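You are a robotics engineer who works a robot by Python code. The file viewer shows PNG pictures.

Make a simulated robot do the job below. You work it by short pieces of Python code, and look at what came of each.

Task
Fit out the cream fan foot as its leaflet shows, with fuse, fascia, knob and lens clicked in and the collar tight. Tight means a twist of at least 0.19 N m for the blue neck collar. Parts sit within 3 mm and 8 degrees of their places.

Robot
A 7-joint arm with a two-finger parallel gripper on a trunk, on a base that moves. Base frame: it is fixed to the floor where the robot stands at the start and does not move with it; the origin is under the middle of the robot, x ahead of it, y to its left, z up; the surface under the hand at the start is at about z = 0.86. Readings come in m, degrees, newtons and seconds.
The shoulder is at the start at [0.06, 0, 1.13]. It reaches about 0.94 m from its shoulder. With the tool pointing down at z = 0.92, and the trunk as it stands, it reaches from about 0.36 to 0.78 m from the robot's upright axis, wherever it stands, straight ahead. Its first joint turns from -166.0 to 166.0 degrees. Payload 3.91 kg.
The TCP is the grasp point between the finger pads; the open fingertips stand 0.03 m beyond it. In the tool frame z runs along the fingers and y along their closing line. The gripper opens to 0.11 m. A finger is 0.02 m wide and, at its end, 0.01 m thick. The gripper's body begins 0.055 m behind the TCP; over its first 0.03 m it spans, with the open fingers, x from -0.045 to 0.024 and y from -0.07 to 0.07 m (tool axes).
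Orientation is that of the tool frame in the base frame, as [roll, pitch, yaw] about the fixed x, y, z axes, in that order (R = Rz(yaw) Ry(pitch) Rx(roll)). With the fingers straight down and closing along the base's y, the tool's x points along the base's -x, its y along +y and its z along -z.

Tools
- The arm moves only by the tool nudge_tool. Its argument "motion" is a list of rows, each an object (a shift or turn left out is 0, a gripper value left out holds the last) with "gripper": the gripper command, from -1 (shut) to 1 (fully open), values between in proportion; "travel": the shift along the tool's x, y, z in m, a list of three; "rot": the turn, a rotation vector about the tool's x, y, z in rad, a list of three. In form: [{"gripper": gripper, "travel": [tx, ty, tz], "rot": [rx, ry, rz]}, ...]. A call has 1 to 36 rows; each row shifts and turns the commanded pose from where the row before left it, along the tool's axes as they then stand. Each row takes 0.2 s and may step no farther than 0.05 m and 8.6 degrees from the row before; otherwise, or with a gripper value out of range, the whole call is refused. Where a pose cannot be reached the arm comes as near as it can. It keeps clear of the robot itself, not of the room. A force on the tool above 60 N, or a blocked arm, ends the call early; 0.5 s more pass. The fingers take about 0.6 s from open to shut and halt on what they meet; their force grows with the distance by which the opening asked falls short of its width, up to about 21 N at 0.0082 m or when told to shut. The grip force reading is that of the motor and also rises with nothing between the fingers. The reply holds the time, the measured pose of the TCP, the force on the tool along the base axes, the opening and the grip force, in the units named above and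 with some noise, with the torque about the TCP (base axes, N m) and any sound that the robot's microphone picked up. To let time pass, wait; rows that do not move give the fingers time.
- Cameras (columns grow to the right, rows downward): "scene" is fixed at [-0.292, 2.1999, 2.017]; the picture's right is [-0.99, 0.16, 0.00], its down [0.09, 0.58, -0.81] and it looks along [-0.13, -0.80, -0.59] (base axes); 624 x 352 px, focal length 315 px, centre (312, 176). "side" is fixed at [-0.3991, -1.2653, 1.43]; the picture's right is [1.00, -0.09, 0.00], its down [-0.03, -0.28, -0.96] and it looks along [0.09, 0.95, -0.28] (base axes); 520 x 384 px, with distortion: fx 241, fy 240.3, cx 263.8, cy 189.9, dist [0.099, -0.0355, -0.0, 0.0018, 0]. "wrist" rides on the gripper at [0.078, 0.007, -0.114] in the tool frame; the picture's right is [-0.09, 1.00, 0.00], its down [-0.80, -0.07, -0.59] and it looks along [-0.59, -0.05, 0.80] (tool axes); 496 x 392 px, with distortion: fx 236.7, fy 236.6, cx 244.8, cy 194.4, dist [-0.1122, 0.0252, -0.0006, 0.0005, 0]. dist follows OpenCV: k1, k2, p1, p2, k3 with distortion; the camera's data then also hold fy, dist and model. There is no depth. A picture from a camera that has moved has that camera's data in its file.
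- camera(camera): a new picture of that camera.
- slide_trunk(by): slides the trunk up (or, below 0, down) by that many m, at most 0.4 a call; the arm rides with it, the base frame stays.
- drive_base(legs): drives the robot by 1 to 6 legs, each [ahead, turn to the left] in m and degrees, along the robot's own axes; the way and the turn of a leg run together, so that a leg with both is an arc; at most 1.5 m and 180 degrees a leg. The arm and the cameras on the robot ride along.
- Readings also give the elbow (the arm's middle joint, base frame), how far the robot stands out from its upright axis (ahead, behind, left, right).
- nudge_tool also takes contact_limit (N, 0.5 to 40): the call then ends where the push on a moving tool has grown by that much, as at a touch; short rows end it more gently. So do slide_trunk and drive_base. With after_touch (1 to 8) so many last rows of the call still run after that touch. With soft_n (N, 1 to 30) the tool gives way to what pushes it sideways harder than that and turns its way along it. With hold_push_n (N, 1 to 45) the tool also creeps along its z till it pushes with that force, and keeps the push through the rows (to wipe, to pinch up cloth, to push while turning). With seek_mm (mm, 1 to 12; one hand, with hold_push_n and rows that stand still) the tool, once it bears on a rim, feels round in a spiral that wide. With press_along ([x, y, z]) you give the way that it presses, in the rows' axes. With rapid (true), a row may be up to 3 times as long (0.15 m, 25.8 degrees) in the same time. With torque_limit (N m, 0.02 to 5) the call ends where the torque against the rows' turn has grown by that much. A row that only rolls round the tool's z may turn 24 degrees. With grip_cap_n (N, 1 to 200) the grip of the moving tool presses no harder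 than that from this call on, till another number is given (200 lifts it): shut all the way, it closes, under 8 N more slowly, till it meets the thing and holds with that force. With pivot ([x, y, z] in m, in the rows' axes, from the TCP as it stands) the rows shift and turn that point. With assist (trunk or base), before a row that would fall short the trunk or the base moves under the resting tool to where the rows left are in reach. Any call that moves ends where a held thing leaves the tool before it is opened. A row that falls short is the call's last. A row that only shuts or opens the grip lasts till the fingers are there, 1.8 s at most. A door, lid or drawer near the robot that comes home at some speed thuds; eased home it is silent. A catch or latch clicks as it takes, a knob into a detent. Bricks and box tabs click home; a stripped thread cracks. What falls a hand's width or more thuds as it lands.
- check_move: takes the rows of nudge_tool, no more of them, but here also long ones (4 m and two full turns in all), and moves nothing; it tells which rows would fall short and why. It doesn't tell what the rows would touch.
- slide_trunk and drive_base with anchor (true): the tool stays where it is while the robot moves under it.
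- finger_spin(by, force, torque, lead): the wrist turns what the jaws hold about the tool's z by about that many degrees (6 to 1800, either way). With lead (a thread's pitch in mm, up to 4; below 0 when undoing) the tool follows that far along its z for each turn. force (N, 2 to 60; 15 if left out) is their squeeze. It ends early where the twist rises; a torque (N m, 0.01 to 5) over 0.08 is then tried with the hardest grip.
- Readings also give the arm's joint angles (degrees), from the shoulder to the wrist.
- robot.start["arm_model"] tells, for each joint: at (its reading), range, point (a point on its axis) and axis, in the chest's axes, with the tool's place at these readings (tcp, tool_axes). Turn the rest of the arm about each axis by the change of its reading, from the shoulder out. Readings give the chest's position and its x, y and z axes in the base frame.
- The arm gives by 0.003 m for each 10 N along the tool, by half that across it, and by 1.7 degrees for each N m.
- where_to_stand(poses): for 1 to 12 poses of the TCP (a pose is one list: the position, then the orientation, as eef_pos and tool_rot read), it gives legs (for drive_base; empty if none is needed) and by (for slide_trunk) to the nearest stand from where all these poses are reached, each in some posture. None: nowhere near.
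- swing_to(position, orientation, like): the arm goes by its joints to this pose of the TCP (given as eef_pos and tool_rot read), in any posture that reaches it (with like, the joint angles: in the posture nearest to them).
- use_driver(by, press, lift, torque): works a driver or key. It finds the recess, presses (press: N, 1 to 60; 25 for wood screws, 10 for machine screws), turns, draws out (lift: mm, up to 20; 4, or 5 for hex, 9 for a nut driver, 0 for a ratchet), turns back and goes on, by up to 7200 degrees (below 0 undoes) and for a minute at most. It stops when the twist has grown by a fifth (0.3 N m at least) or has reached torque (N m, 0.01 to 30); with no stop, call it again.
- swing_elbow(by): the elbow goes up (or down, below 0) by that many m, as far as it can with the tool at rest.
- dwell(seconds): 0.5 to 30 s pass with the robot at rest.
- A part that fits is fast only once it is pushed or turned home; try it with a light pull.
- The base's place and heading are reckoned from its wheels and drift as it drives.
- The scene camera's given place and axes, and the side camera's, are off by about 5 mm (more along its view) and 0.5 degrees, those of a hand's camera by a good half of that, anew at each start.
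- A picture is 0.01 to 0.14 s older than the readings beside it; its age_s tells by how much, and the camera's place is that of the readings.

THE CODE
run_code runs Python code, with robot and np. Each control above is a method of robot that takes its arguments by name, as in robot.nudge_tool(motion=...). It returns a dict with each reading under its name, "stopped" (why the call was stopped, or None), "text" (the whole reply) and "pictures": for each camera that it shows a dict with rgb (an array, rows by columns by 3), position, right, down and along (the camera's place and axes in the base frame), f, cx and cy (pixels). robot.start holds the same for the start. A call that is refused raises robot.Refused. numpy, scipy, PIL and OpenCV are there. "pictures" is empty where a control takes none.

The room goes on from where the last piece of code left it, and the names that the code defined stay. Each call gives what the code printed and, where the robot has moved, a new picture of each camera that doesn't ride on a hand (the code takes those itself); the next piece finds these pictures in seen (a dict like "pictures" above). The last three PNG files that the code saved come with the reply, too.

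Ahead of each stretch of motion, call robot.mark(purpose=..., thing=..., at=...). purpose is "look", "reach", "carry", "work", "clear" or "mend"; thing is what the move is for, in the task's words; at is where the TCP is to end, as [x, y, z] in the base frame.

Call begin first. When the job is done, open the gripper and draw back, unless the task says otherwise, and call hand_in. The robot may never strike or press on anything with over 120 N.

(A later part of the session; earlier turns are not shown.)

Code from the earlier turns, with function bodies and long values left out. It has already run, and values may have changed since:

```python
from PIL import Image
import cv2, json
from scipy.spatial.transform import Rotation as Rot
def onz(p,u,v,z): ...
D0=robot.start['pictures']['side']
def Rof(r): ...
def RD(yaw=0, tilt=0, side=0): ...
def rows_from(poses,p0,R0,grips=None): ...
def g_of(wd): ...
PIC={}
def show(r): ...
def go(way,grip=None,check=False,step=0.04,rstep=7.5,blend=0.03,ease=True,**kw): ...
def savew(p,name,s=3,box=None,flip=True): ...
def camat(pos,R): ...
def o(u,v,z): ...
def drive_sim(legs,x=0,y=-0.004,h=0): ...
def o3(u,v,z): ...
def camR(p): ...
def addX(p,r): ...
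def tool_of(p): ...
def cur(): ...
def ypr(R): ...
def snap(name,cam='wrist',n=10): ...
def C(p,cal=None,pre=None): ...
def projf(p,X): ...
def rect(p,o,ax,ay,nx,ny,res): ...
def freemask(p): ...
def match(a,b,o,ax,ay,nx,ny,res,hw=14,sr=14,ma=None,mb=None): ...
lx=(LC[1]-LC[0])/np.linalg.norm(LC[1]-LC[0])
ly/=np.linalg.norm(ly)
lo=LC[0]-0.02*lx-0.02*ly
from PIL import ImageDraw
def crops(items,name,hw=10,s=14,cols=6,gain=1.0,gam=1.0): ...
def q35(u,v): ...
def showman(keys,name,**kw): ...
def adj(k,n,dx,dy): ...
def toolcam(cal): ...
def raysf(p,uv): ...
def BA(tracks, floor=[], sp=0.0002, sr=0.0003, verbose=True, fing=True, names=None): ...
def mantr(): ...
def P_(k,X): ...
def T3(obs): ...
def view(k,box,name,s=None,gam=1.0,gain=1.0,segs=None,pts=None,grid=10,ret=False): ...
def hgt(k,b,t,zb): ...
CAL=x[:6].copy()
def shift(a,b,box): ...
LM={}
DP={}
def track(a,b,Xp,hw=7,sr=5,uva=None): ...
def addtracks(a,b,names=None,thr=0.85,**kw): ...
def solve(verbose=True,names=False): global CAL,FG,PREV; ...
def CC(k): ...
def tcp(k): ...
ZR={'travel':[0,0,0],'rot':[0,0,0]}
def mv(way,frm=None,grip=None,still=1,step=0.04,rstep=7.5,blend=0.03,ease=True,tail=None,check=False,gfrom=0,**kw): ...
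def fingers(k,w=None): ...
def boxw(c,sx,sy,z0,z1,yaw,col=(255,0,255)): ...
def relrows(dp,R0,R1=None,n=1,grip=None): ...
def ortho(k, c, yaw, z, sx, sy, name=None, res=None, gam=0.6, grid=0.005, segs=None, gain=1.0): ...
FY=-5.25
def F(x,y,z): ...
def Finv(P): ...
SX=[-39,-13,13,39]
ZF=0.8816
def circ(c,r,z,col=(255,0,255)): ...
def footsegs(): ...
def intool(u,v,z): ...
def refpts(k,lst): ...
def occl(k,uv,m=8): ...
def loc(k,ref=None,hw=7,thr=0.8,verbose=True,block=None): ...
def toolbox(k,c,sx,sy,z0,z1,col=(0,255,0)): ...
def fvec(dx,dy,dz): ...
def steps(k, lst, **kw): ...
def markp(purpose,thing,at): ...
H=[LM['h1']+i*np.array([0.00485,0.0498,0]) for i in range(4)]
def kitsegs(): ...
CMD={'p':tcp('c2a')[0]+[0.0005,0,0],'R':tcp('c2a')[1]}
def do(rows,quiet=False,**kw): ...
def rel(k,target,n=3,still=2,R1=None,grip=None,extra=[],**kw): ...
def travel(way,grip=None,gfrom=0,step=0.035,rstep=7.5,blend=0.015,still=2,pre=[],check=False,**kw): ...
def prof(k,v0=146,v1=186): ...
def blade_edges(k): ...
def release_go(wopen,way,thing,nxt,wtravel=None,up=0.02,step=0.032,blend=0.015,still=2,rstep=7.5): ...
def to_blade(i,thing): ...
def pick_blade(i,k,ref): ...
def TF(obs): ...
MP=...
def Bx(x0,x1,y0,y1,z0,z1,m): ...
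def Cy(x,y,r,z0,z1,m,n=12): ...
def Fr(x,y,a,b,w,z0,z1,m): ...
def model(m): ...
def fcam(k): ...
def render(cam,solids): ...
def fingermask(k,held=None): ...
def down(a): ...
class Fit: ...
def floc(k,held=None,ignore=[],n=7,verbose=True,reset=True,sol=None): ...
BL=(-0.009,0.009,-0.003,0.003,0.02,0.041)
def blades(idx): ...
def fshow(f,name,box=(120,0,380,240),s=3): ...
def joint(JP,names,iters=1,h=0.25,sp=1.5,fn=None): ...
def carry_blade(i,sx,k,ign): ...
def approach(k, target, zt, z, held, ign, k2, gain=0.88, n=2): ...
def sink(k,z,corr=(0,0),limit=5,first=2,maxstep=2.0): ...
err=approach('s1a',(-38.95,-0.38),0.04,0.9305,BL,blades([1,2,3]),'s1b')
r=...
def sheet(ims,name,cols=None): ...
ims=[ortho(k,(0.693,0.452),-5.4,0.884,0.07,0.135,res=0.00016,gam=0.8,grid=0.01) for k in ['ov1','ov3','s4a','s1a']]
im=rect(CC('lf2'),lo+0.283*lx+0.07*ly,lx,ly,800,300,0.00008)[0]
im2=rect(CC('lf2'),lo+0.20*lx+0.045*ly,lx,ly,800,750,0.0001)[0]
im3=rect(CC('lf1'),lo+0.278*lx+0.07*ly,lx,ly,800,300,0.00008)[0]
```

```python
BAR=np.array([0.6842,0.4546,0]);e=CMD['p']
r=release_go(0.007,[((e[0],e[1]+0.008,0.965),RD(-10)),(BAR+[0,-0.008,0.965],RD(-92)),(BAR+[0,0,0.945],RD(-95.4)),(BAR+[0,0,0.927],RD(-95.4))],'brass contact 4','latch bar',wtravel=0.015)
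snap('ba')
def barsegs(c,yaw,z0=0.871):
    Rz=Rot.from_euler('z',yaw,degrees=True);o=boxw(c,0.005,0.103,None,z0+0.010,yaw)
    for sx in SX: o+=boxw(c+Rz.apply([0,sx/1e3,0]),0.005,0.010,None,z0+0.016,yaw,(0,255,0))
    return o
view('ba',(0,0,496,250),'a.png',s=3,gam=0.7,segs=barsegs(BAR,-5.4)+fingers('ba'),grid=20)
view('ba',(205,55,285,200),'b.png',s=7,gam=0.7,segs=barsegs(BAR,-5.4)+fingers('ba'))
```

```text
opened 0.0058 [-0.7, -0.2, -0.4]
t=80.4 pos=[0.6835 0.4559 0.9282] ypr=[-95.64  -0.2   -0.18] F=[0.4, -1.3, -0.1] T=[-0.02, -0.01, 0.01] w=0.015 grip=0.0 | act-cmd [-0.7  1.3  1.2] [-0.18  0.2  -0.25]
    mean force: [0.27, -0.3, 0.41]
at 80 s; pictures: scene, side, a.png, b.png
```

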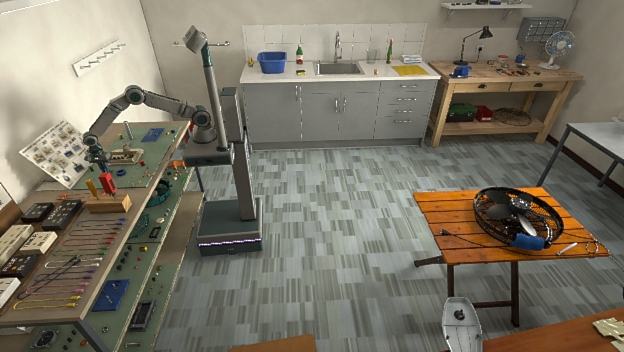

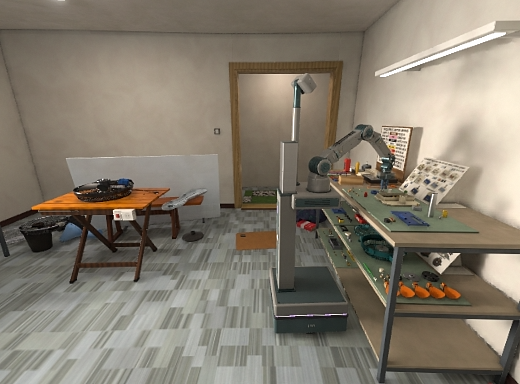

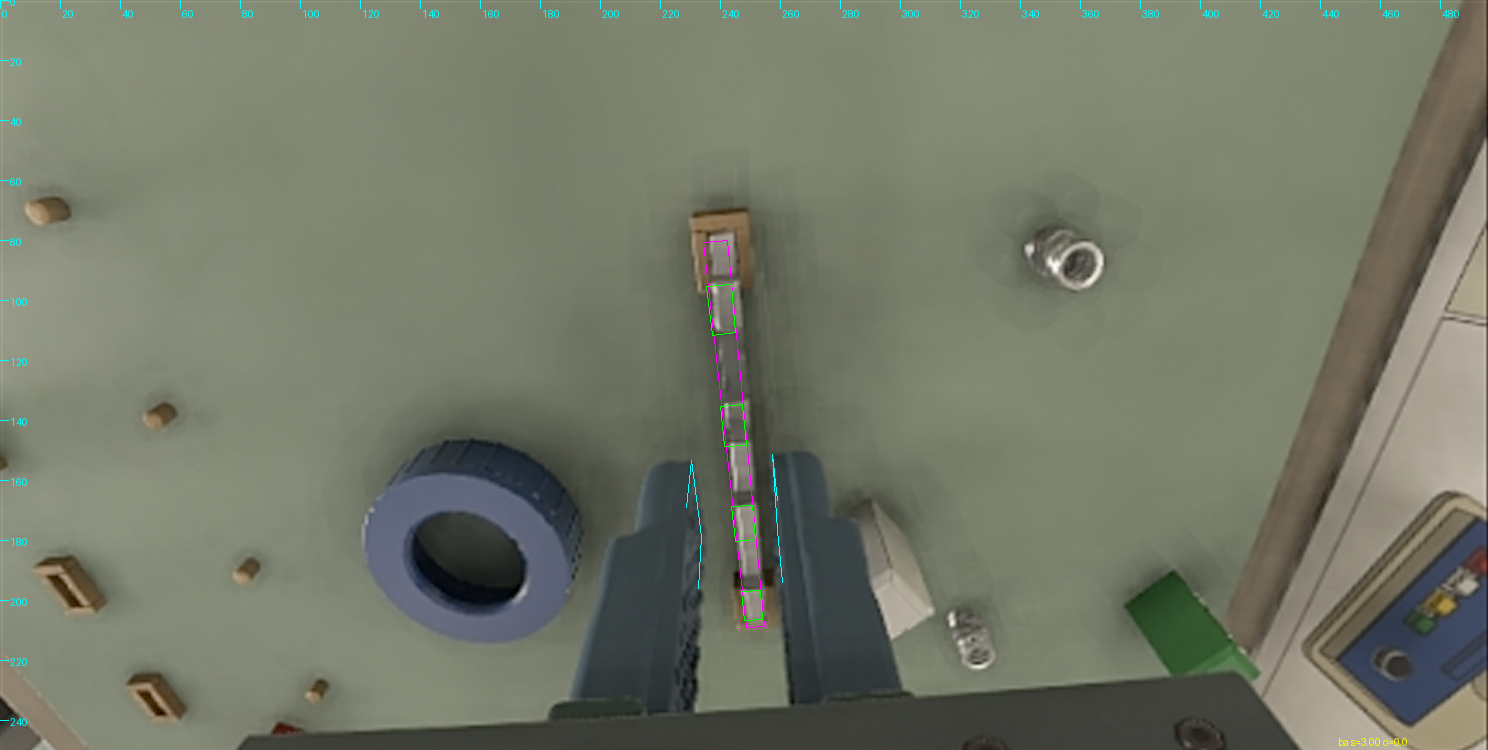

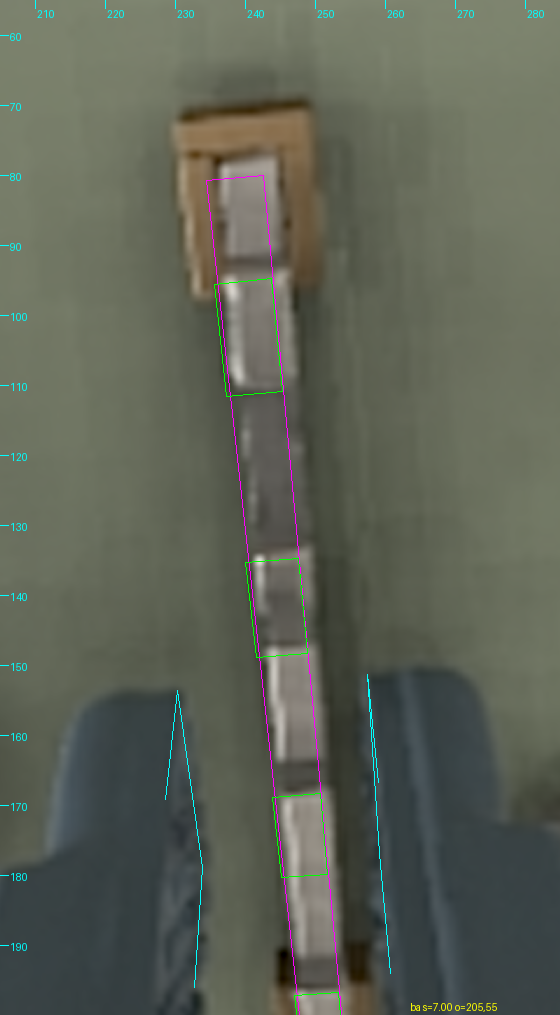

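```python
def pick(k,t,thing,R1=None,grip=-1,n=2,**kw):
    markp('reach',thing,t);e,R=tcp(k);dp=np.array(t)-e;print('shift',(dp*1e3).round(1));R1=R if R1 is None else R1
    return do(relrows(dp*[1,1,0.35],R,R1)+relrows(dp*[0,0,0.65],R1,n=n)+[dict(ZR),{'gripper':grip}],**kw)
r=pick('ba',BAR+[0.0010,0.0005,0.9045],'latch bar',R1=RD(-95.45))
snap('bb');print(tcp('bb')[0],ypr(tcp('bb')[1]))
view('bb',(205,55,285,220),'b.png',s=6,gam=0.7,segs=barsegs(BAR+[0.0013,0.0005,0],-5.4)+fingers('bb'))
```

```text
shift [  1.4  -0.8 -23.8]
t=81.8 pos=[0.6849 0.4542 0.9035] ypr=[-95.38   0.05  -0.04] F=[0.2, 0.1, 0.1] T=[-0.02, -0.01, 0.01] w=0.0045 grip=21.8 | act-cmd [-0.6 -0.1 -0.1] [-0.18  0.08 -0.06]
    mean force: [0.02, -0.06, 0.33]
[0.6847 0.4539 0.9032] [-95.3563  -0.0075  -0.0606]
at 82 s; pictures: scene, side, b.png
```

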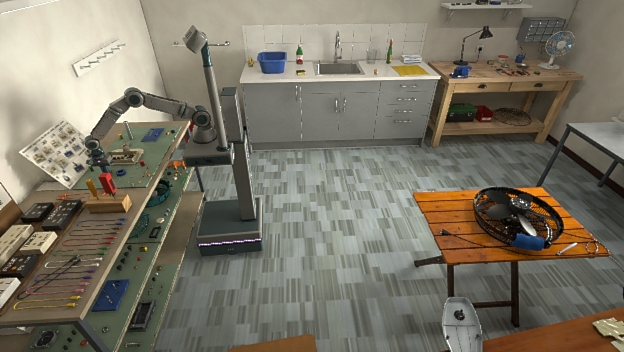

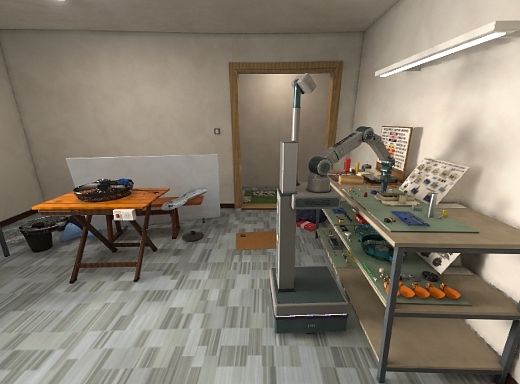

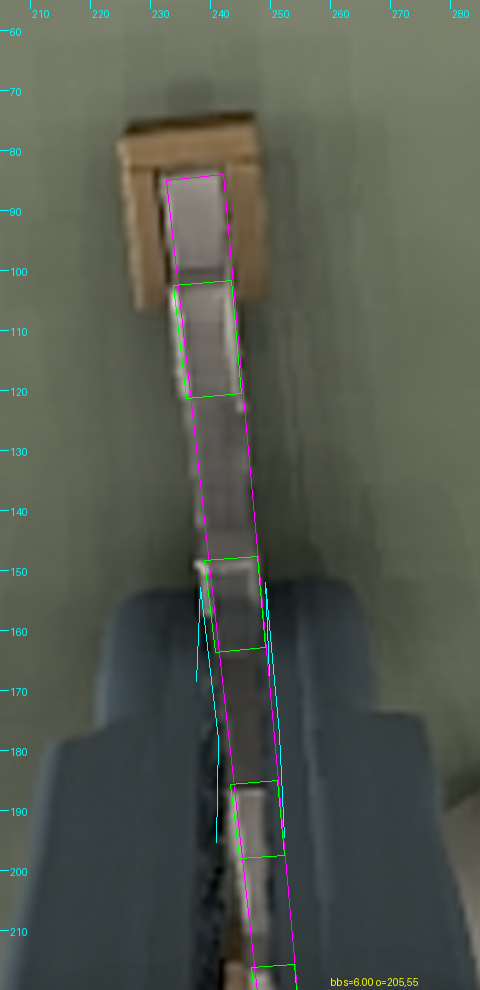

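```python
t=F(0.8,-26.5,0.930);markp('carry','latch bar',t-[0,0,0.016]);p0=CMD['p']
r=travel([(p0+[0,0,0.03],CMD['R']),(p0+[0,-0.006,0.068],RD(-90)),(t+[0.002,0.025,0.042],RD(-8)),(t+[0,0,0.028],RD(FY)),(t,RD(FY))],step=0.03,still=2)
HB=(-0.054,0.054,-0.004,0.004,0.015,0.034)
snap('bc');f=floc('bc',HB,blades([0,1,2,3]))
def msegs(idx=None,col=(255,0,255),sol=None):
    o=[]
    for P,z0,z1,m in (sol or model(MP)):
        if z1>1: o.append((np.array([F(x,y,ZF+z1/1e3) for x,y in list(P)+[P[0]]]),col))
    return o
def barin(k,x0,y0):
    o=toolbox(k,(x0,y0),0.1034,0.005,None,0.0235)
    for sx in SX: o+=toolbox(k,(x0+sx/1e3,y0),0.010,0.005,None,0.0165,(255,255,0))
    return o
view('bc',(205,55,335,220),'b.png',s=6,gam=0.6,segs=msegs()+barin('bc',0.001,0.0003))
```

```text
t=85.7 pos=[0.6882 0.2462 0.9273] ypr=[-5.26  0.07  0.24] F=[0.6, 0.0, -0.3] T=[0.02, -0.06, -0.02] w=0.0045 grip=21.1 | act-cmd [ 2.7  0.4 -2.7] [ 0.24 -0.07 -0.01]
    mean force: [-0.12, -0.57, -0.2]
floc bc: fit 0.59 last [-0.01  0.    0.  ] corr [-0.83 -0.76 -0.61] [0.02 0.08 0.12] | tcp [  2.5784 -25.9906   0.927 ] at z_t=40: [  2.59 -25.85] [-5.2   0.04  0.2 ]
at 86 s; pictures: scene, side, b.png
```

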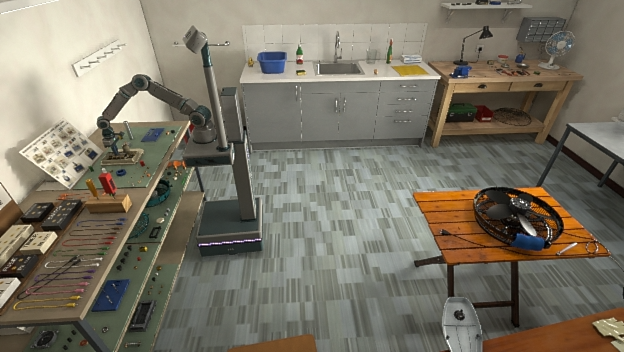

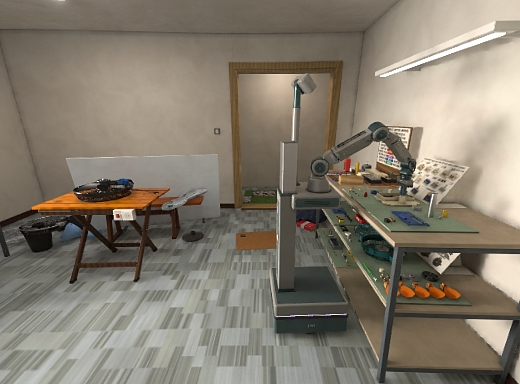

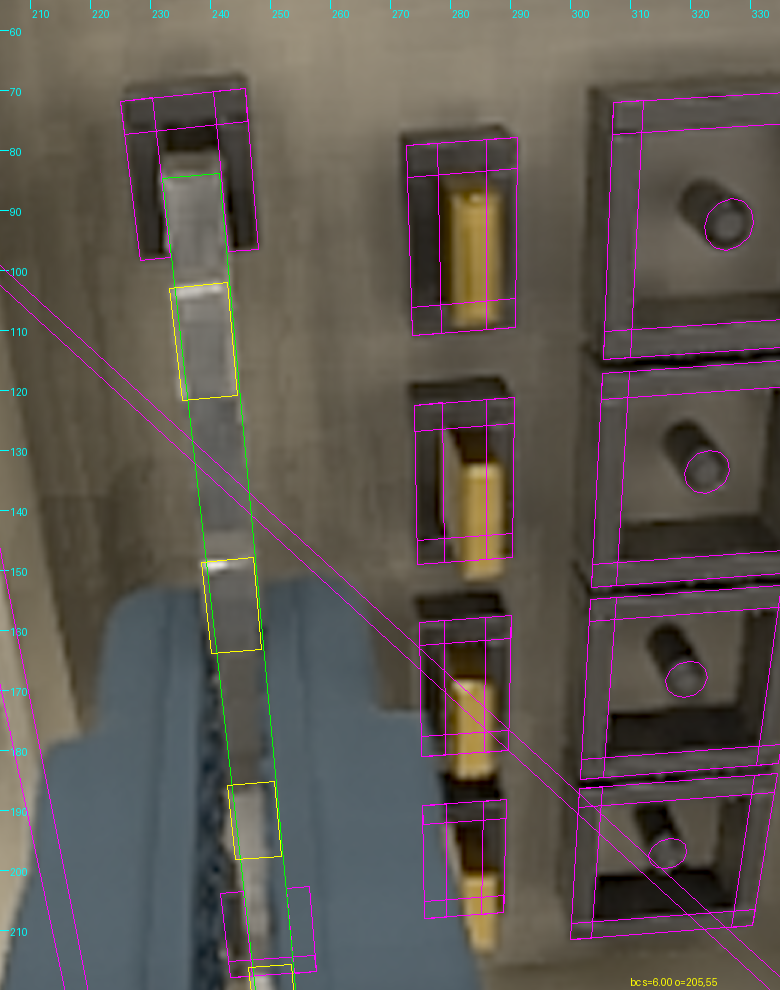

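```python
for u,v in [(284.2,98),(285.3,141.7),(283.5,176.3),(285.3,207)]: print(Finv(onz(CC('bc'),u,v,ZF+0.016)).round(2))
err=approach('bc',(1.0,-26.5),0.032,0.9255,HB,blades([0,1,2,3]),'bd')
if np.abs(err).max()<0.6:
    r=sink('bd',0.9135,-err*0.6*(np.abs(err)>0.2));snap('be');f=floc('be',HB,blades([0,1,2,3]))
    view('be',(205,55,335,220),'b.png',s=5,gam=0.6)
```

```text
[-39.33  -0.05   0.9 ]
[-12.46   0.59   0.9 ]
[13.06 -0.49  0.9 ]
[40.6   1.04  0.9 ]
t=86.9 pos=[0.685  0.2445 0.9278] ypr=[-5.23  0.08  0.29] F=[-0.5, 0.1, 0.1] T=[0.02, 0.0, -0.02] w=0.0045 grip=21.1 | act-cmd [-0.  -0.9  0.2] [ 0.23 -0.06  0.02]
    mean force: [-0.4, -0.16, -0.35]
floc bd: fit 0.56 last [-0.03  0.    0.  ] corr [ 0.03 -1.29 -0.2 ] [0.01 0.12 0.05] | tcp [  0.1366 -27.8044   0.927 ] at z_t=40: [  0.12 -27.61] [-5.22  0.    0.28]
error [-0.88 -1.15]
at 87 s; pictures: scene, side
```

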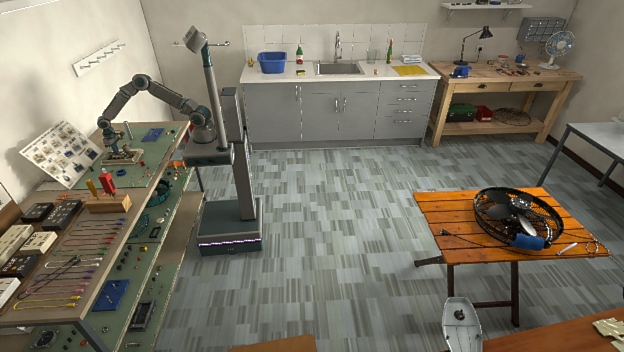

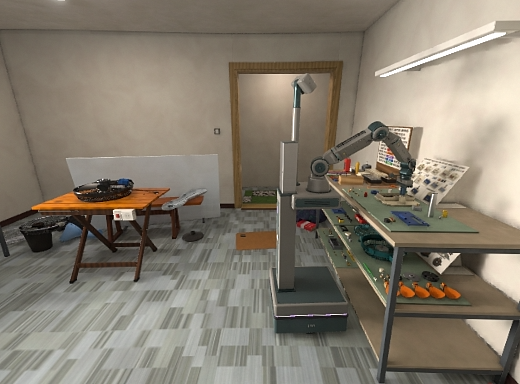

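```python
err=approach('bd',(1.0,-26.5),0.032,0.925,HB,blades([0,1,2,3]),'be')
if np.abs(err).max()<0.6:
    r=sink('be',0.9135,-err*0.6*(np.abs(err)>0.2));snap('bf');f=floc('bf',HB,blades([0,1,2,3]))
    view('bf',(205,55,335,220),'b.png',s=5,gam=0.6)
```

```text
t=87.9 pos=[0.685  0.2459 0.9262] ypr=[-5.19  0.04  0.25] F=[1.2, 0.1, -0.2] T=[-0.01, -0.01, 0.01] w=0.0045 grip=21.0 | act-cmd [-0.9 -0.1  0.6] [ 0.13 -0.01  0.06]
    mean force: [0.07, -0.15, -0.13]
floc be: fit 0.55 last [ 0.08 -0.   -0.  ] corr [ 0.95 -0.84 -0.17] [ 0.02  0.03 -0.06] | tcp [  0.0039 -26.7194   0.9259] at z_t=40: [  0.02 -26.57] [-5.24  0.04  0.22]
error [-0.99 -0.1 ]
at 88 s; pictures: scene, side
```

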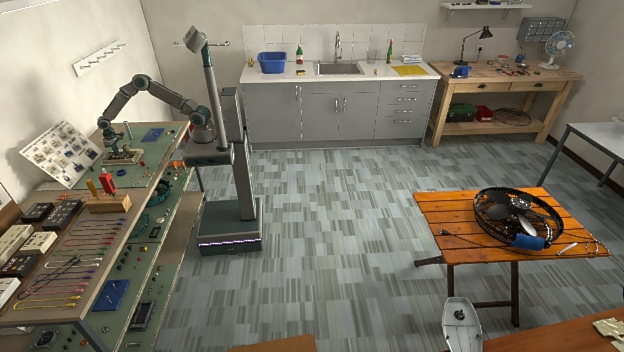

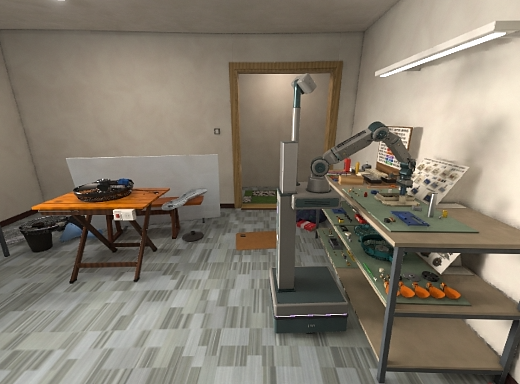

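```python
r=sink('be',0.9135,(0.8,0.05));snap('bf');f=floc('bf',HB,blades([0,1,2,3]))
view('bf',(205,55,335,220),'b.png',s=5,gam=0.6)
```

```text
t=90.8 pos=[0.687  0.2453 0.9154] ypr=[-5.21  0.02  0.24] F=[-0.7, 0.6, 1.4] T=[-0.02, -0.02, -0.01] w=0.0045 grip=21.0 | act-cmd [ 0.6 -0.6  2. ] [0.09 0.01 0.03]
    mean force: [-1.86, 0.45, 4.76]
    stopped in row 12: the force on the tool changed by as much as was asked; the commanded pose now lies on the row's line, as far along as the tool got
floc bf: fit 0.56 last [-0.01 -0.    0.  ] corr [-0.19 -0.43 -0.74] [ 0.05  0.01 -0.01] | tcp [  1.4129 -26.6281   0.9151] at z_t=40: [  1.41 -26.47] [-5.22  0.01  0.23]
at 91 s; pictures: scene, side, b.png
```

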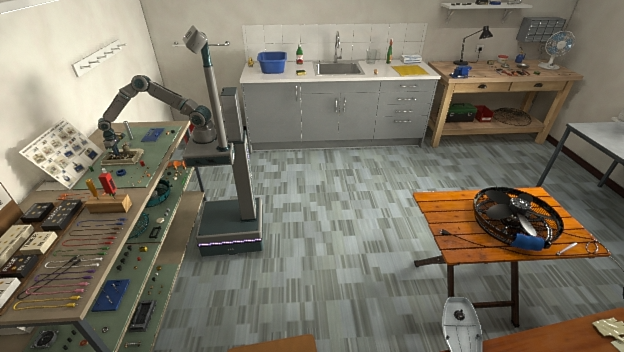

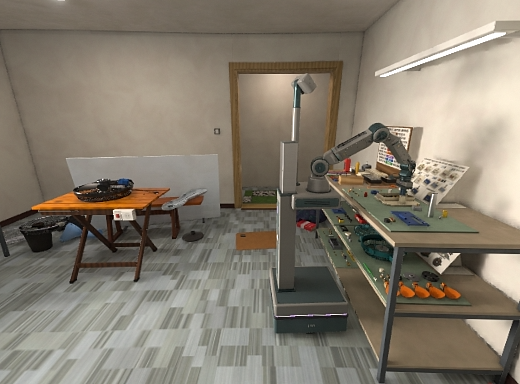

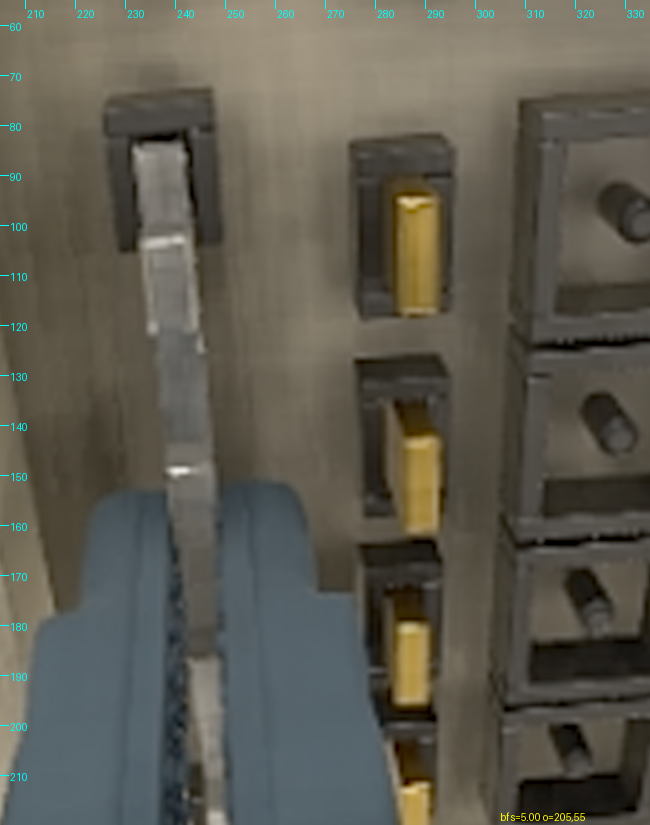

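```python
DP['ba']=np.zeros(6)
def rc(k,X): return ('',k,*P_(k,X))
S=[np.array([0.7453,0.3867,0.88]),np.array([0.7647,0.4923,0.88]),np.array([0.5047,0.5793,0.88])]
crops([rc(k,S[0]) for k in ['s4a','s3a','ba','ov3']]+[rc(k,S[1]) for k in ['ba','bb','ov3']]+[rc(k,S[2]) for k in ['c3a','c4a','c4b']],'a.png',hw=18,s=9,cols=5,gam=0.85)
for k in ['ov1','ov2','bc','s1a','s2a']: print(k,P_(k,(0.73,-0.03,0.88)))
sd=snap('side1',cam='side',n=12);sc=snap('scene1',cam='scene',n=12)
sheet([Image.fromarray(sd['rgb']).crop((410,185,460,230)).resize((800,720),Image.BICUBIC),Image.fromarray(sc['rgb']).crop((108,115,158,160)).resize((800,720),Image.BICUBIC)],'b.png')
```

```text
ov1 [ 93.3812 180.9278]
ov2 [411.5515 205.9984]
bc [ -2.2951 236.8774]
s1a [  8.4978 259.1937]
s2a [ -2.7923 244.9752]
at 91 s; pictures: a.png, b.png
```

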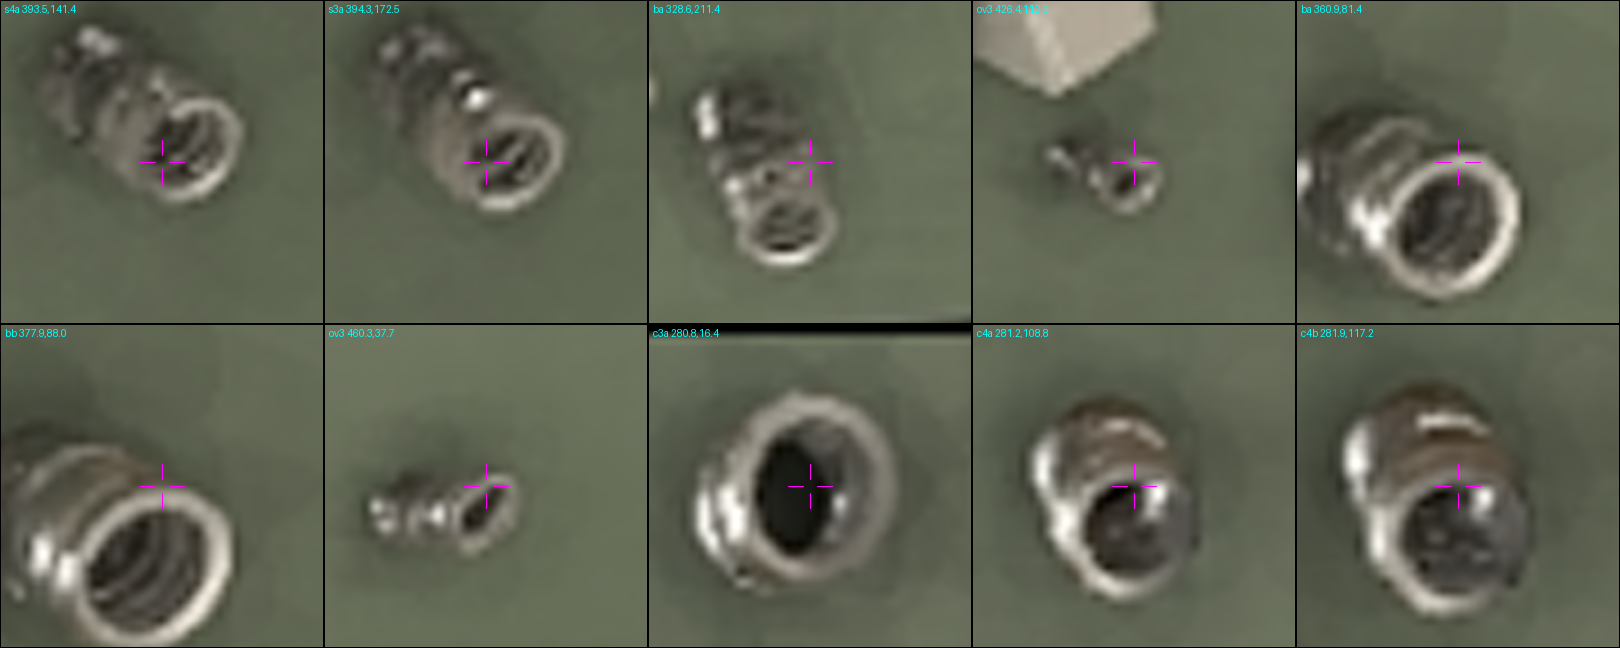

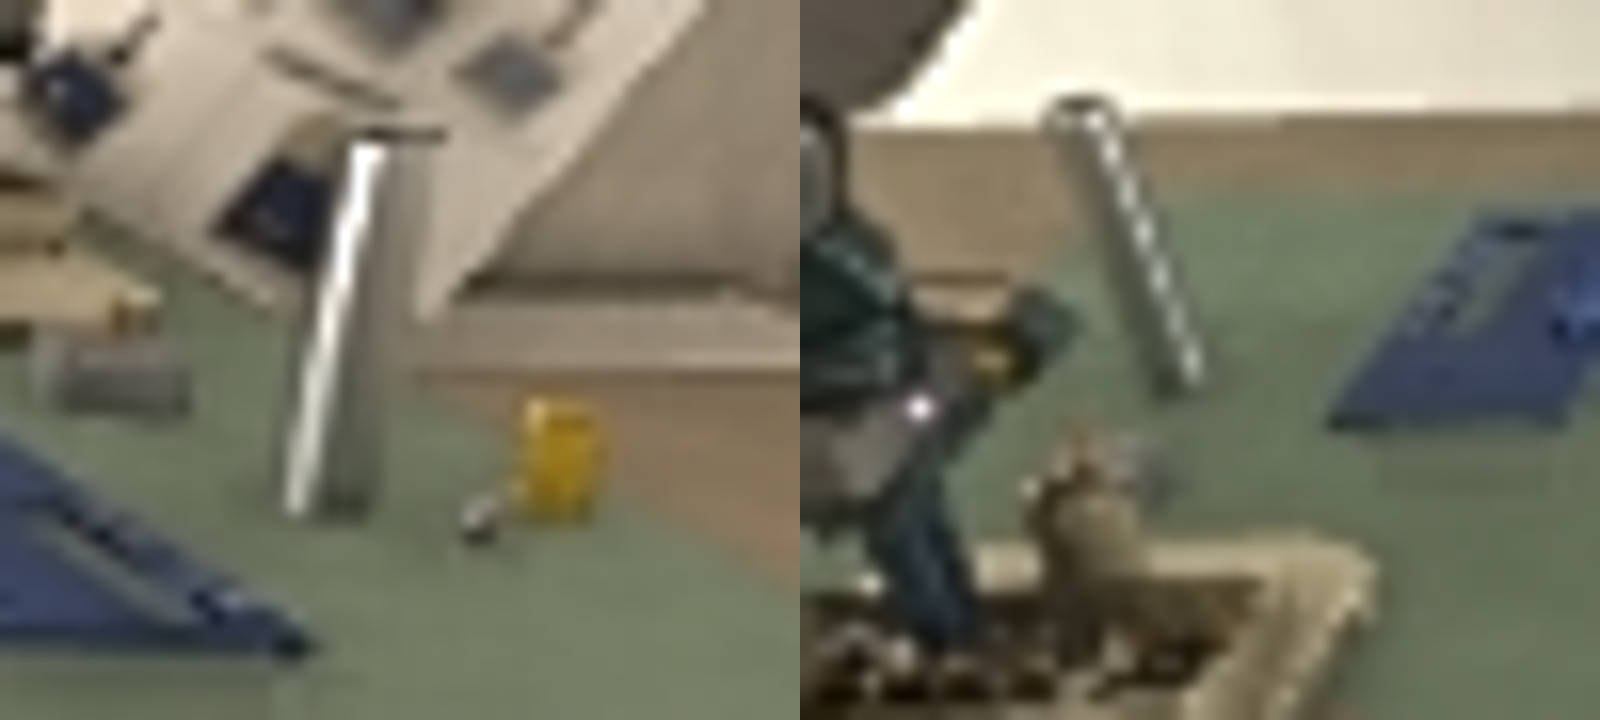

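```python
def cp(k,X,px,py,s=9,n=324): 
    u,v=P_(k,X);return (k,u+(px%n-n/2)/s,v+(py%n-n/2)/s)
s1=T3([cp('s4a',S[0],192,150),cp('s3a',S[0],512,162),cp('ba',S[0],787,226),cp('ov3',S[0],1130,184)])
s2=T3([cp('ba',S[1],1449,224),cp('bb',S[1],153,570),cp('ov3',S[1],485,511)])
s3=T3([cp('c3a',S[2],815,485),cp('c4a',S[2],1131,536),cp('c4b',S[2],1454,545)])
print(s1,s2,s3)
yb=onz(CC('ov1'),20+825/10-.5,120+650/10-.5,0.871);print('yellow base',yb)
a=onz(D0,410+560/16-.5,185+515/16-.5,0.871);b=onz(D0,410+478/16-.5,185+545/16-.5,0.871);c=onz(D0,410+325/16-.5,185+512/16-.5,0.871);print(a,b,c,'tube base',onz(CC('ov1'),20+670/10-.5,120+365/10-.5,0.871))
sheet([ortho('bb',s2[0],0,s2[0][2],0.03,0.03,res=0.00007,grid=0.005,gam=0.8),ortho('c3a',s3[0],0,s3[0][2],0.03,0.03,res=0.00007,grid=0.005,gam=0.8),ortho('s4a',s1[0],0,s1[0][2],0.03,0.03,res=0.00007,grid=0.005,gam=0.8)],'a.png')
ortho('s4a',(0.745,0.40),0,0.871,0.14,0.10,'b.png',res=0.0002,grid=0.01,gam=0.8,segs=circ(s1[0],0.005,0.871))
```

```text
(array([0.741 , 0.3851, 0.8865]), [0.0002, 0.0001, 0.0003, 0.0002]) (array([0.7623, 0.4892, 0.8846]), [0.0002, 0.0004, 0.0002]) (array([0.5033, 0.5792, 0.8903]), [0.0003, 0.0002, 0.0002])
yellow base [ 0.7475 -0.0248  0.871 ]
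[ 0.764 -0.02   0.871] [ 0.7147 -0.0438  0.871 ] [ 0.6852 -0.0117  0.871 ] tube base [ 0.6788 -0.0194  0.871 ]
at 91 s; pictures: a.png, b.png
```

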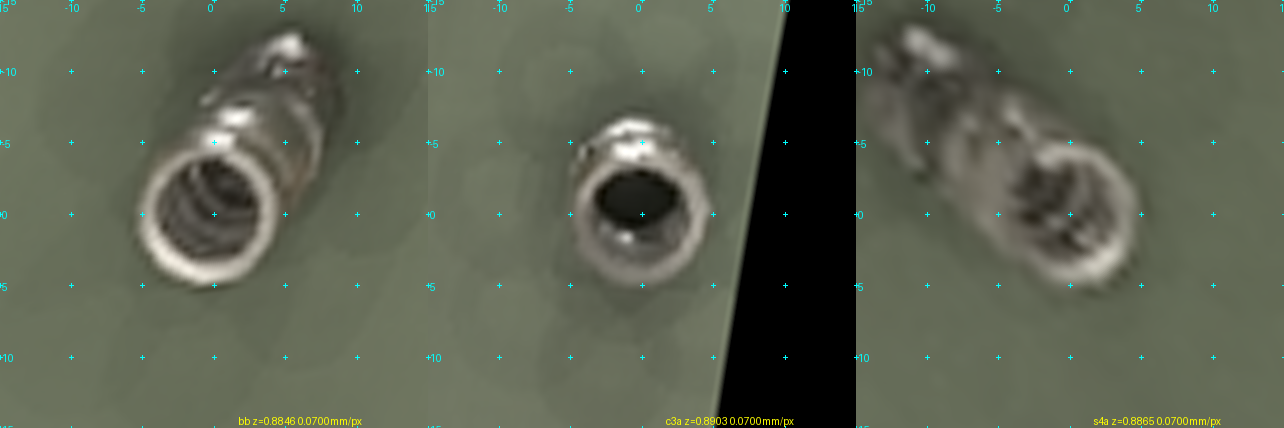

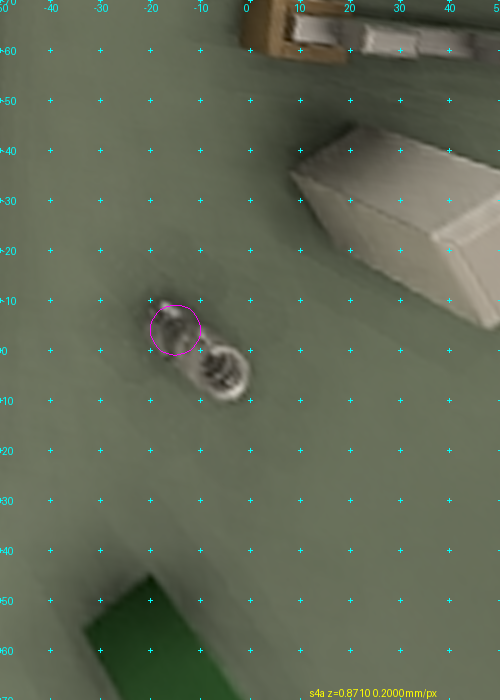

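```python
SP=[np.array([0.741,0.3851,0]),np.array([0.7612,0.4897,0]),np.array([0.504,0.5795,0]),np.array([0.706,-0.051,0])];ZSP=0.887
e=CMD['p'];c=SP[0]
r=release_go(0.009,[((e[0]+0.002,e[1]+0.004,0.962),RD(FY)),(c+[-0.002,-0.004,0.965],RD(FY)),(c+[0,0,0.945],RD(FY)),(c+[0,0,0.929],RD(FY))],'latch bar','spring 1',wtravel=0.018,step=0.028)
snap('p1a')
def ringview(k,c,z,name=None,r=0.0047,yaw=0,size=0.036,res=0.00007):
    return ortho(k,c,yaw,z,size,size,name,res=res,grid=0.005,gam=0.8,segs=circ(c,r,z))
sheet([ringview('p1a',c,ZSP),view('p1a',(150,60,350,230),None,s=3,gam=0.8,grid=20,ret=True)],'a.png')
print(tcp('p1a')[0])
```

```text
opened 0.0091 [0.2, 0.0, -0.2]
t=93.8 pos=[0.7407 0.3845 0.9285] ypr=[-5.22  0.06  0.24] F=[0.9, -1.1, 0.3] T=[-0.01, 0.04, -0.01] w=0.0181 grip=0.0 | act-cmd [-0.3 -0.6 -0.5] [ 0.24 -0.06  0.03]
    mean force: [0.13, 0.32, -0.19]
[0.7399 0.3843 0.9286]
at 94 s; pictures: scene, side, a.png
```

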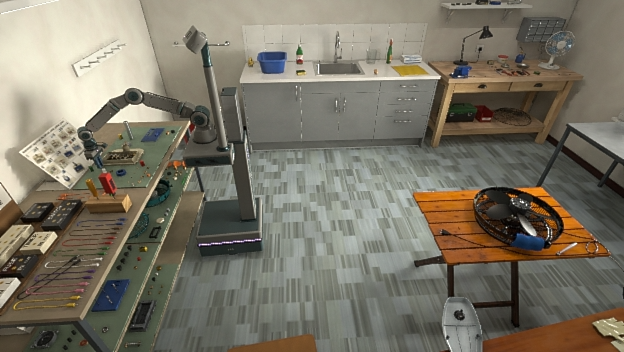

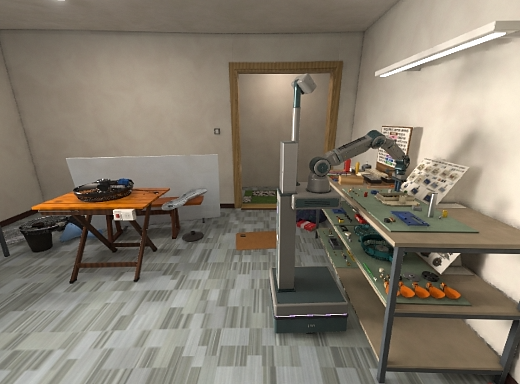

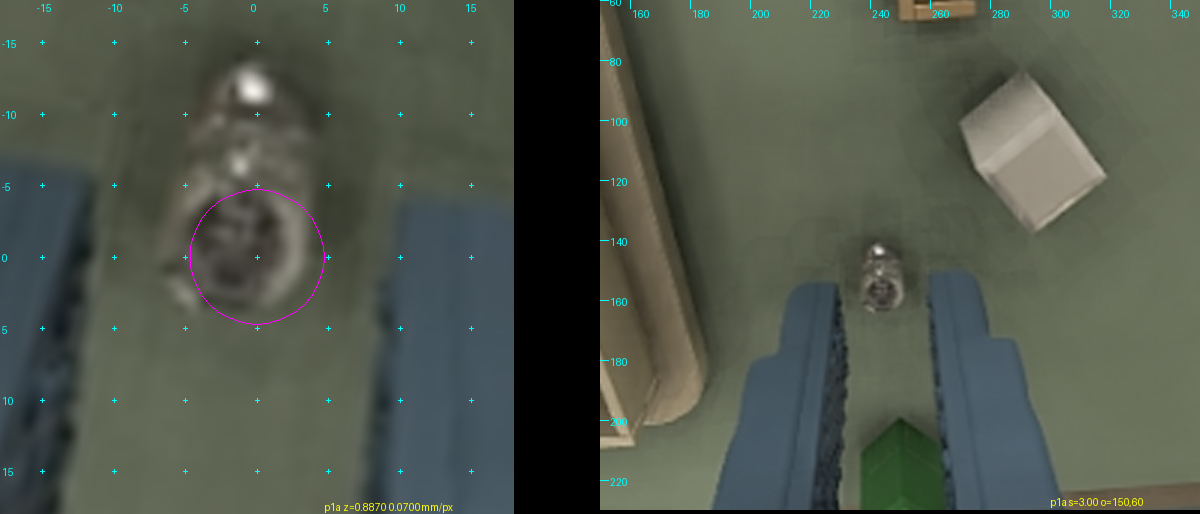

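```python
r=pick('p1a',(0.7404,0.3835,0.9113),'spring 1',grip=g_of(0.004))
snap('p1b')
def toolortho(k,zt,r=0.0047,c=(0,0),size=0.03,res=0.00007,segs=None,gam=0.7):
    # view in the tool's own frame at depth zt; down = -x of the tool, right = +y
    tc=toolcam(CAL);n=int(size/res);I,J=np.meshgrid(np.arange(n),np.arange(n));Xs=np.c_[size/2-J.ravel()*res,I.ravel()*res-size/2,np.full(n*n,zt)]
    uv=projf(tc,Xs).astype(np.float32).reshape(n,n,2);im=cv2.remap(PIC[k]['f32'].astype(np.float32),uv[...,0],uv[...,1],cv2.INTER_CUBIC)
    im=Image.fromarray((255*(im.clip(0,255)/255)**gam).astype(np.uint8));dr=ImageDraw.Draw(im);m=int(size/2/0.005)
    for i in range(-m,m+1):
        b=(size/2-i*0.005)/res;dr.text((2,b-5),str(i*5),fill=(0,255,255));dr.text(((size/2+i*0.005)/res-4,2),str(i*5),fill=(0,255,255))
        for j in range(-m,m+1): a=(size/2+j*0.005)/res;dr.line([(a-2,b),(a+2,b)],fill=(0,255,255));dr.line([(a,b-2),(a,b+2)],fill=(0,255,255))
    for sg,col in (segs if segs is not None else circ(c,r,zt)): dr.line([((q[1]+size/2)/res,(size/2-q[0])/res) for q in sg],fill=col)
    dr.text((n-120,n-13),f'{k} zt={zt:.4f}',fill=(255,255,0));return im
print(tcp('p1b')[0])
sheet([toolortho('p1b',0.0243),toolortho('p1b',0.0403)],'a.png')
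```

```text
shift [  0.5  -0.8 -17.3]
t=95.5 pos=[0.7414 0.3838 0.9114] ypr=[-5.22  0.08  0.18] F=[-0.1, 0.2, 0.6] T=[0.02, 0.01, -0.01] w=0.0096 grip=13.7 | act-cmd [ 0.  -0.2 -0.1] [ 0.12 -0.07  0.02]
    mean force: [-0.03, 0.19, -0.15]
[0.742 0.384 0.911]
at 96 s; pictures: scene, side, a.png
```

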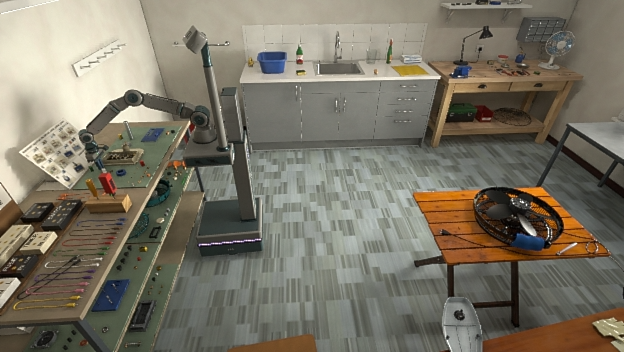

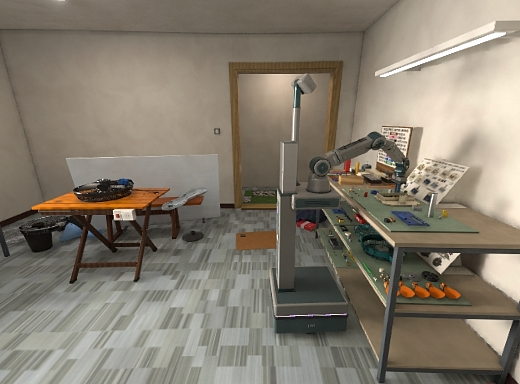

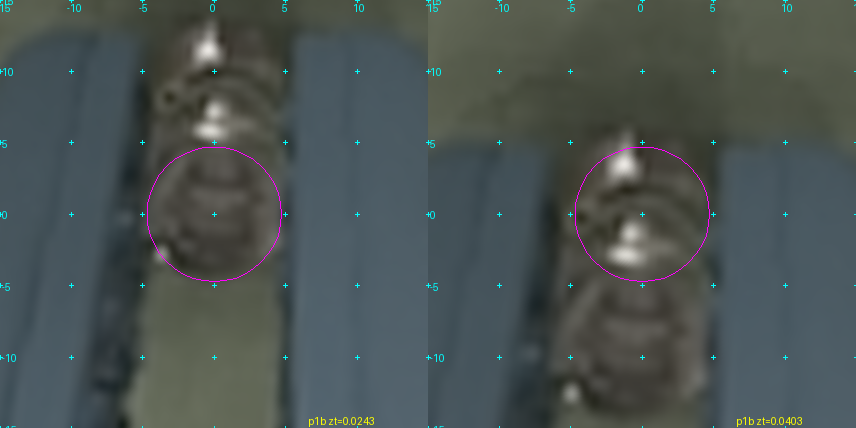

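```python
HS=(-0.007,0.007,-0.006,0.006,0.022,0.042)
IGN=[Bx(SX[i]-8,SX[i]+8,-3.5,3.5,0,17,'x') for i in range(4)]+[Bx(-52,52,-29.5,-23,0,17,'x')]
def carry_spring(i,xt,k,R0way=None,thing=None):
    t=F(SX[i]+xt,25.8,0.9375);markp('carry',thing,t-[0,0,0.014]);p0=CMD['p'];d=(t-p0)*[1,1,0];d/=np.linalg.norm(d)
    travel([(p0+[0,0,0.03],CMD['R']),(p0*[1,1,0]+d*0.006+[0,0,0.968],CMD['R'] if R0way is None else R0way),(t*[1,1,0]-d*0.006+[0,0,0.968],RD(FY)),(t+[0,0,0.014],RD(FY)),(t,RD(FY))],step=0.026,blend=0.012,still=2)
    snap(k);return floc(k,HS,IGN)
f=carry_spring(3,0.7,'p1c',thing='spring 1')
sheet([toolortho('p1c',0.0243,0.005,(0.0007,0.0002)),toolortho('p1c',0.0403,0.005,(0.0007,0.0002))],'a.png')
ortho('p1c',F(0,0,0),FY,ZF+0.016,0.12,0.085,'b.png',res=0.00012,segs=sum([boxw(F(sx,0,0),0.012,0.004,None,0,FY) for sx in SX],[]),grid=0.01)
```

```text
t=97.7 pos=[0.7279 0.2965 0.9361] ypr=[-5.32 -0.01 -0.29] F=[-0.2, 0.4, -0.2] T=[-0.01, 0.01, 0.0] w=0.0096 grip=13.4 | act-cmd [-1.2  2.2 -1.4] [-0.29  0.01 -0.07]
    mean force: [0.0, 0.22, 0.17]
floc p1c: fit 0.55 last [-0.01 -0.    0.  ] corr [ 0.33 -0.4   0.54] [0.   0.04 0.07] | tcp [38.072  28.392   0.9359] at z_t=40: [38.07 28.19] [-5.27 -0.02 -0.28]
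at 98 s; pictures: scene, side, a.png, b.png
```

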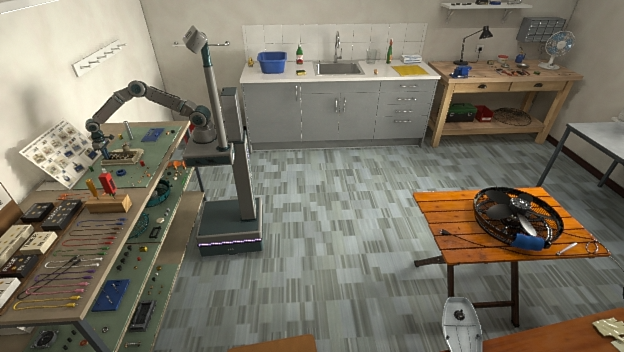

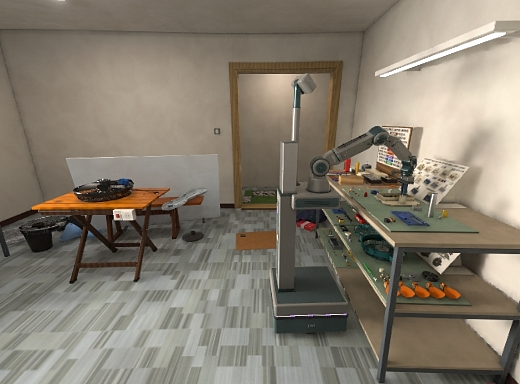

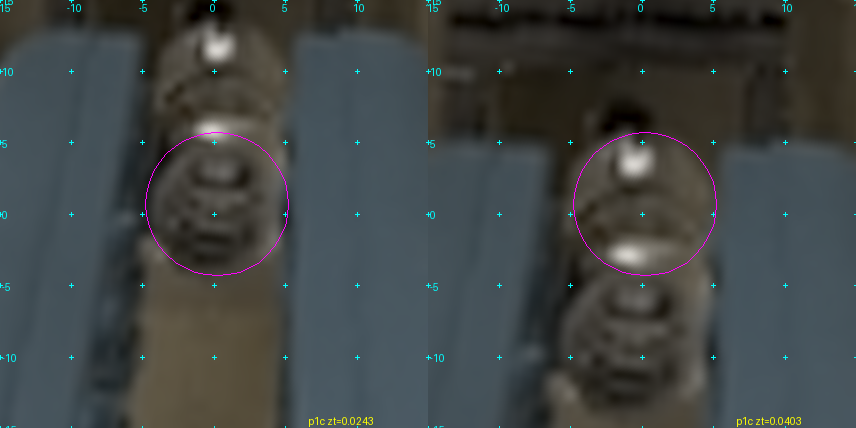

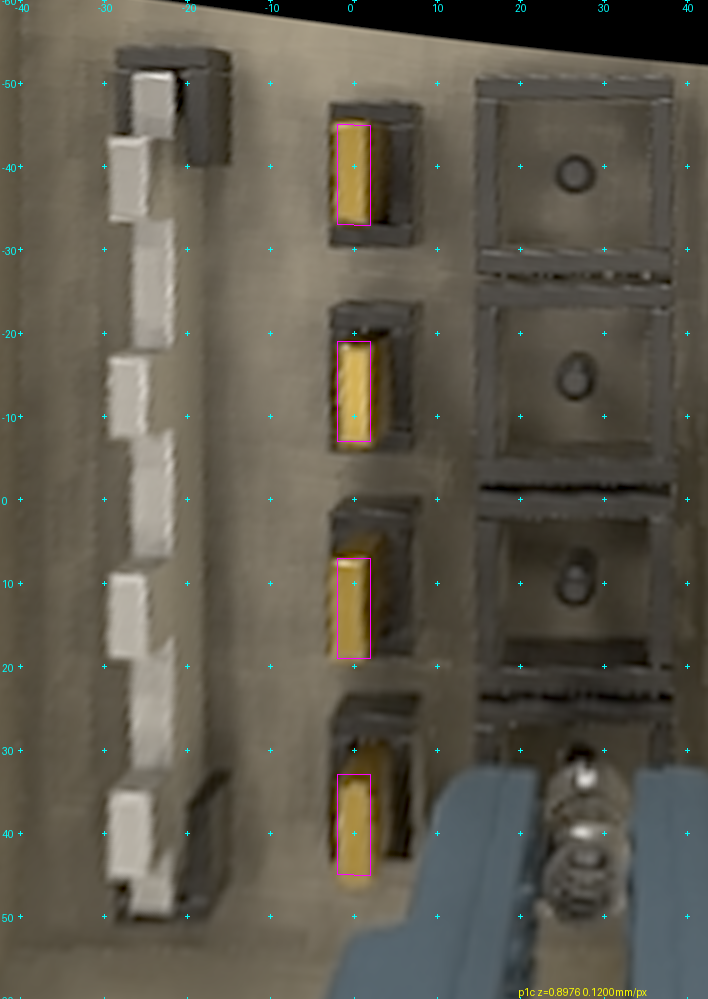

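```python
def place_spring(i,xt,k):
    tg=(SX[i]+xt,25.85);k2=k+'2'
    err=approach(k,tg,0.04,0.9343,HS,IGN,k2,gain=0.8)
    if np.abs(err).max()>1.3: return None
    r=sink(k2,0.9236,-err*0.7*(np.abs(err)>0.3),limit=4);snap(k+'3');floc(k+'3',HS,IGN,n=5);return r
r=place_spring(3,0.7,'p1c')
```

```text
t=98.8 pos=[0.7313 0.2943 0.9352] ypr=[-5.32  0.01 -0.27] F=[0.2, -0.4, -0.8] T=[0.0, -0.04, 0.0] w=0.0096 grip=12.9 | act-cmd [ 1.5  1.3 -0.3] [-0.19 -0.01 -0.05]
    mean force: [0.07, 0.1, 0.36]
floc p1c2: fit 0.57 last [-0.    0.01 -0.  ] corr [-1.04 -0.34  0.11] [0.   0.08 0.03] | tcp [40.9807 26.1619  0.935 ] at z_t=40: [40.97 26.  ] [-5.31 -0.04 -0.23]
error [1.27 0.15]
t=101.2 pos=[0.7294 0.2952 0.9247] ypr=[-5.29 -0.   -0.17] F=[0.7, 2.9, 1.0] T=[0.12, 0.0, 0.01] w=0.0091 grip=13.1 | act-cmd [-0.   1.6  0.8] [-0.05  0.   -0.01]
    mean force: [0.46, 3.03, 0.95]
floc p1c3: fit 0.57 last [-0.   -0.01  0.  ] corr [-0.25 -1.06  0.01] [-0.01  0.04  0.02] | tcp [39.5648 25.4424  0.9241] at z_t=40: [39.55 25.34] [-5.26 -0.03 -0.15]
at 101 s; pictures: scene, side
```

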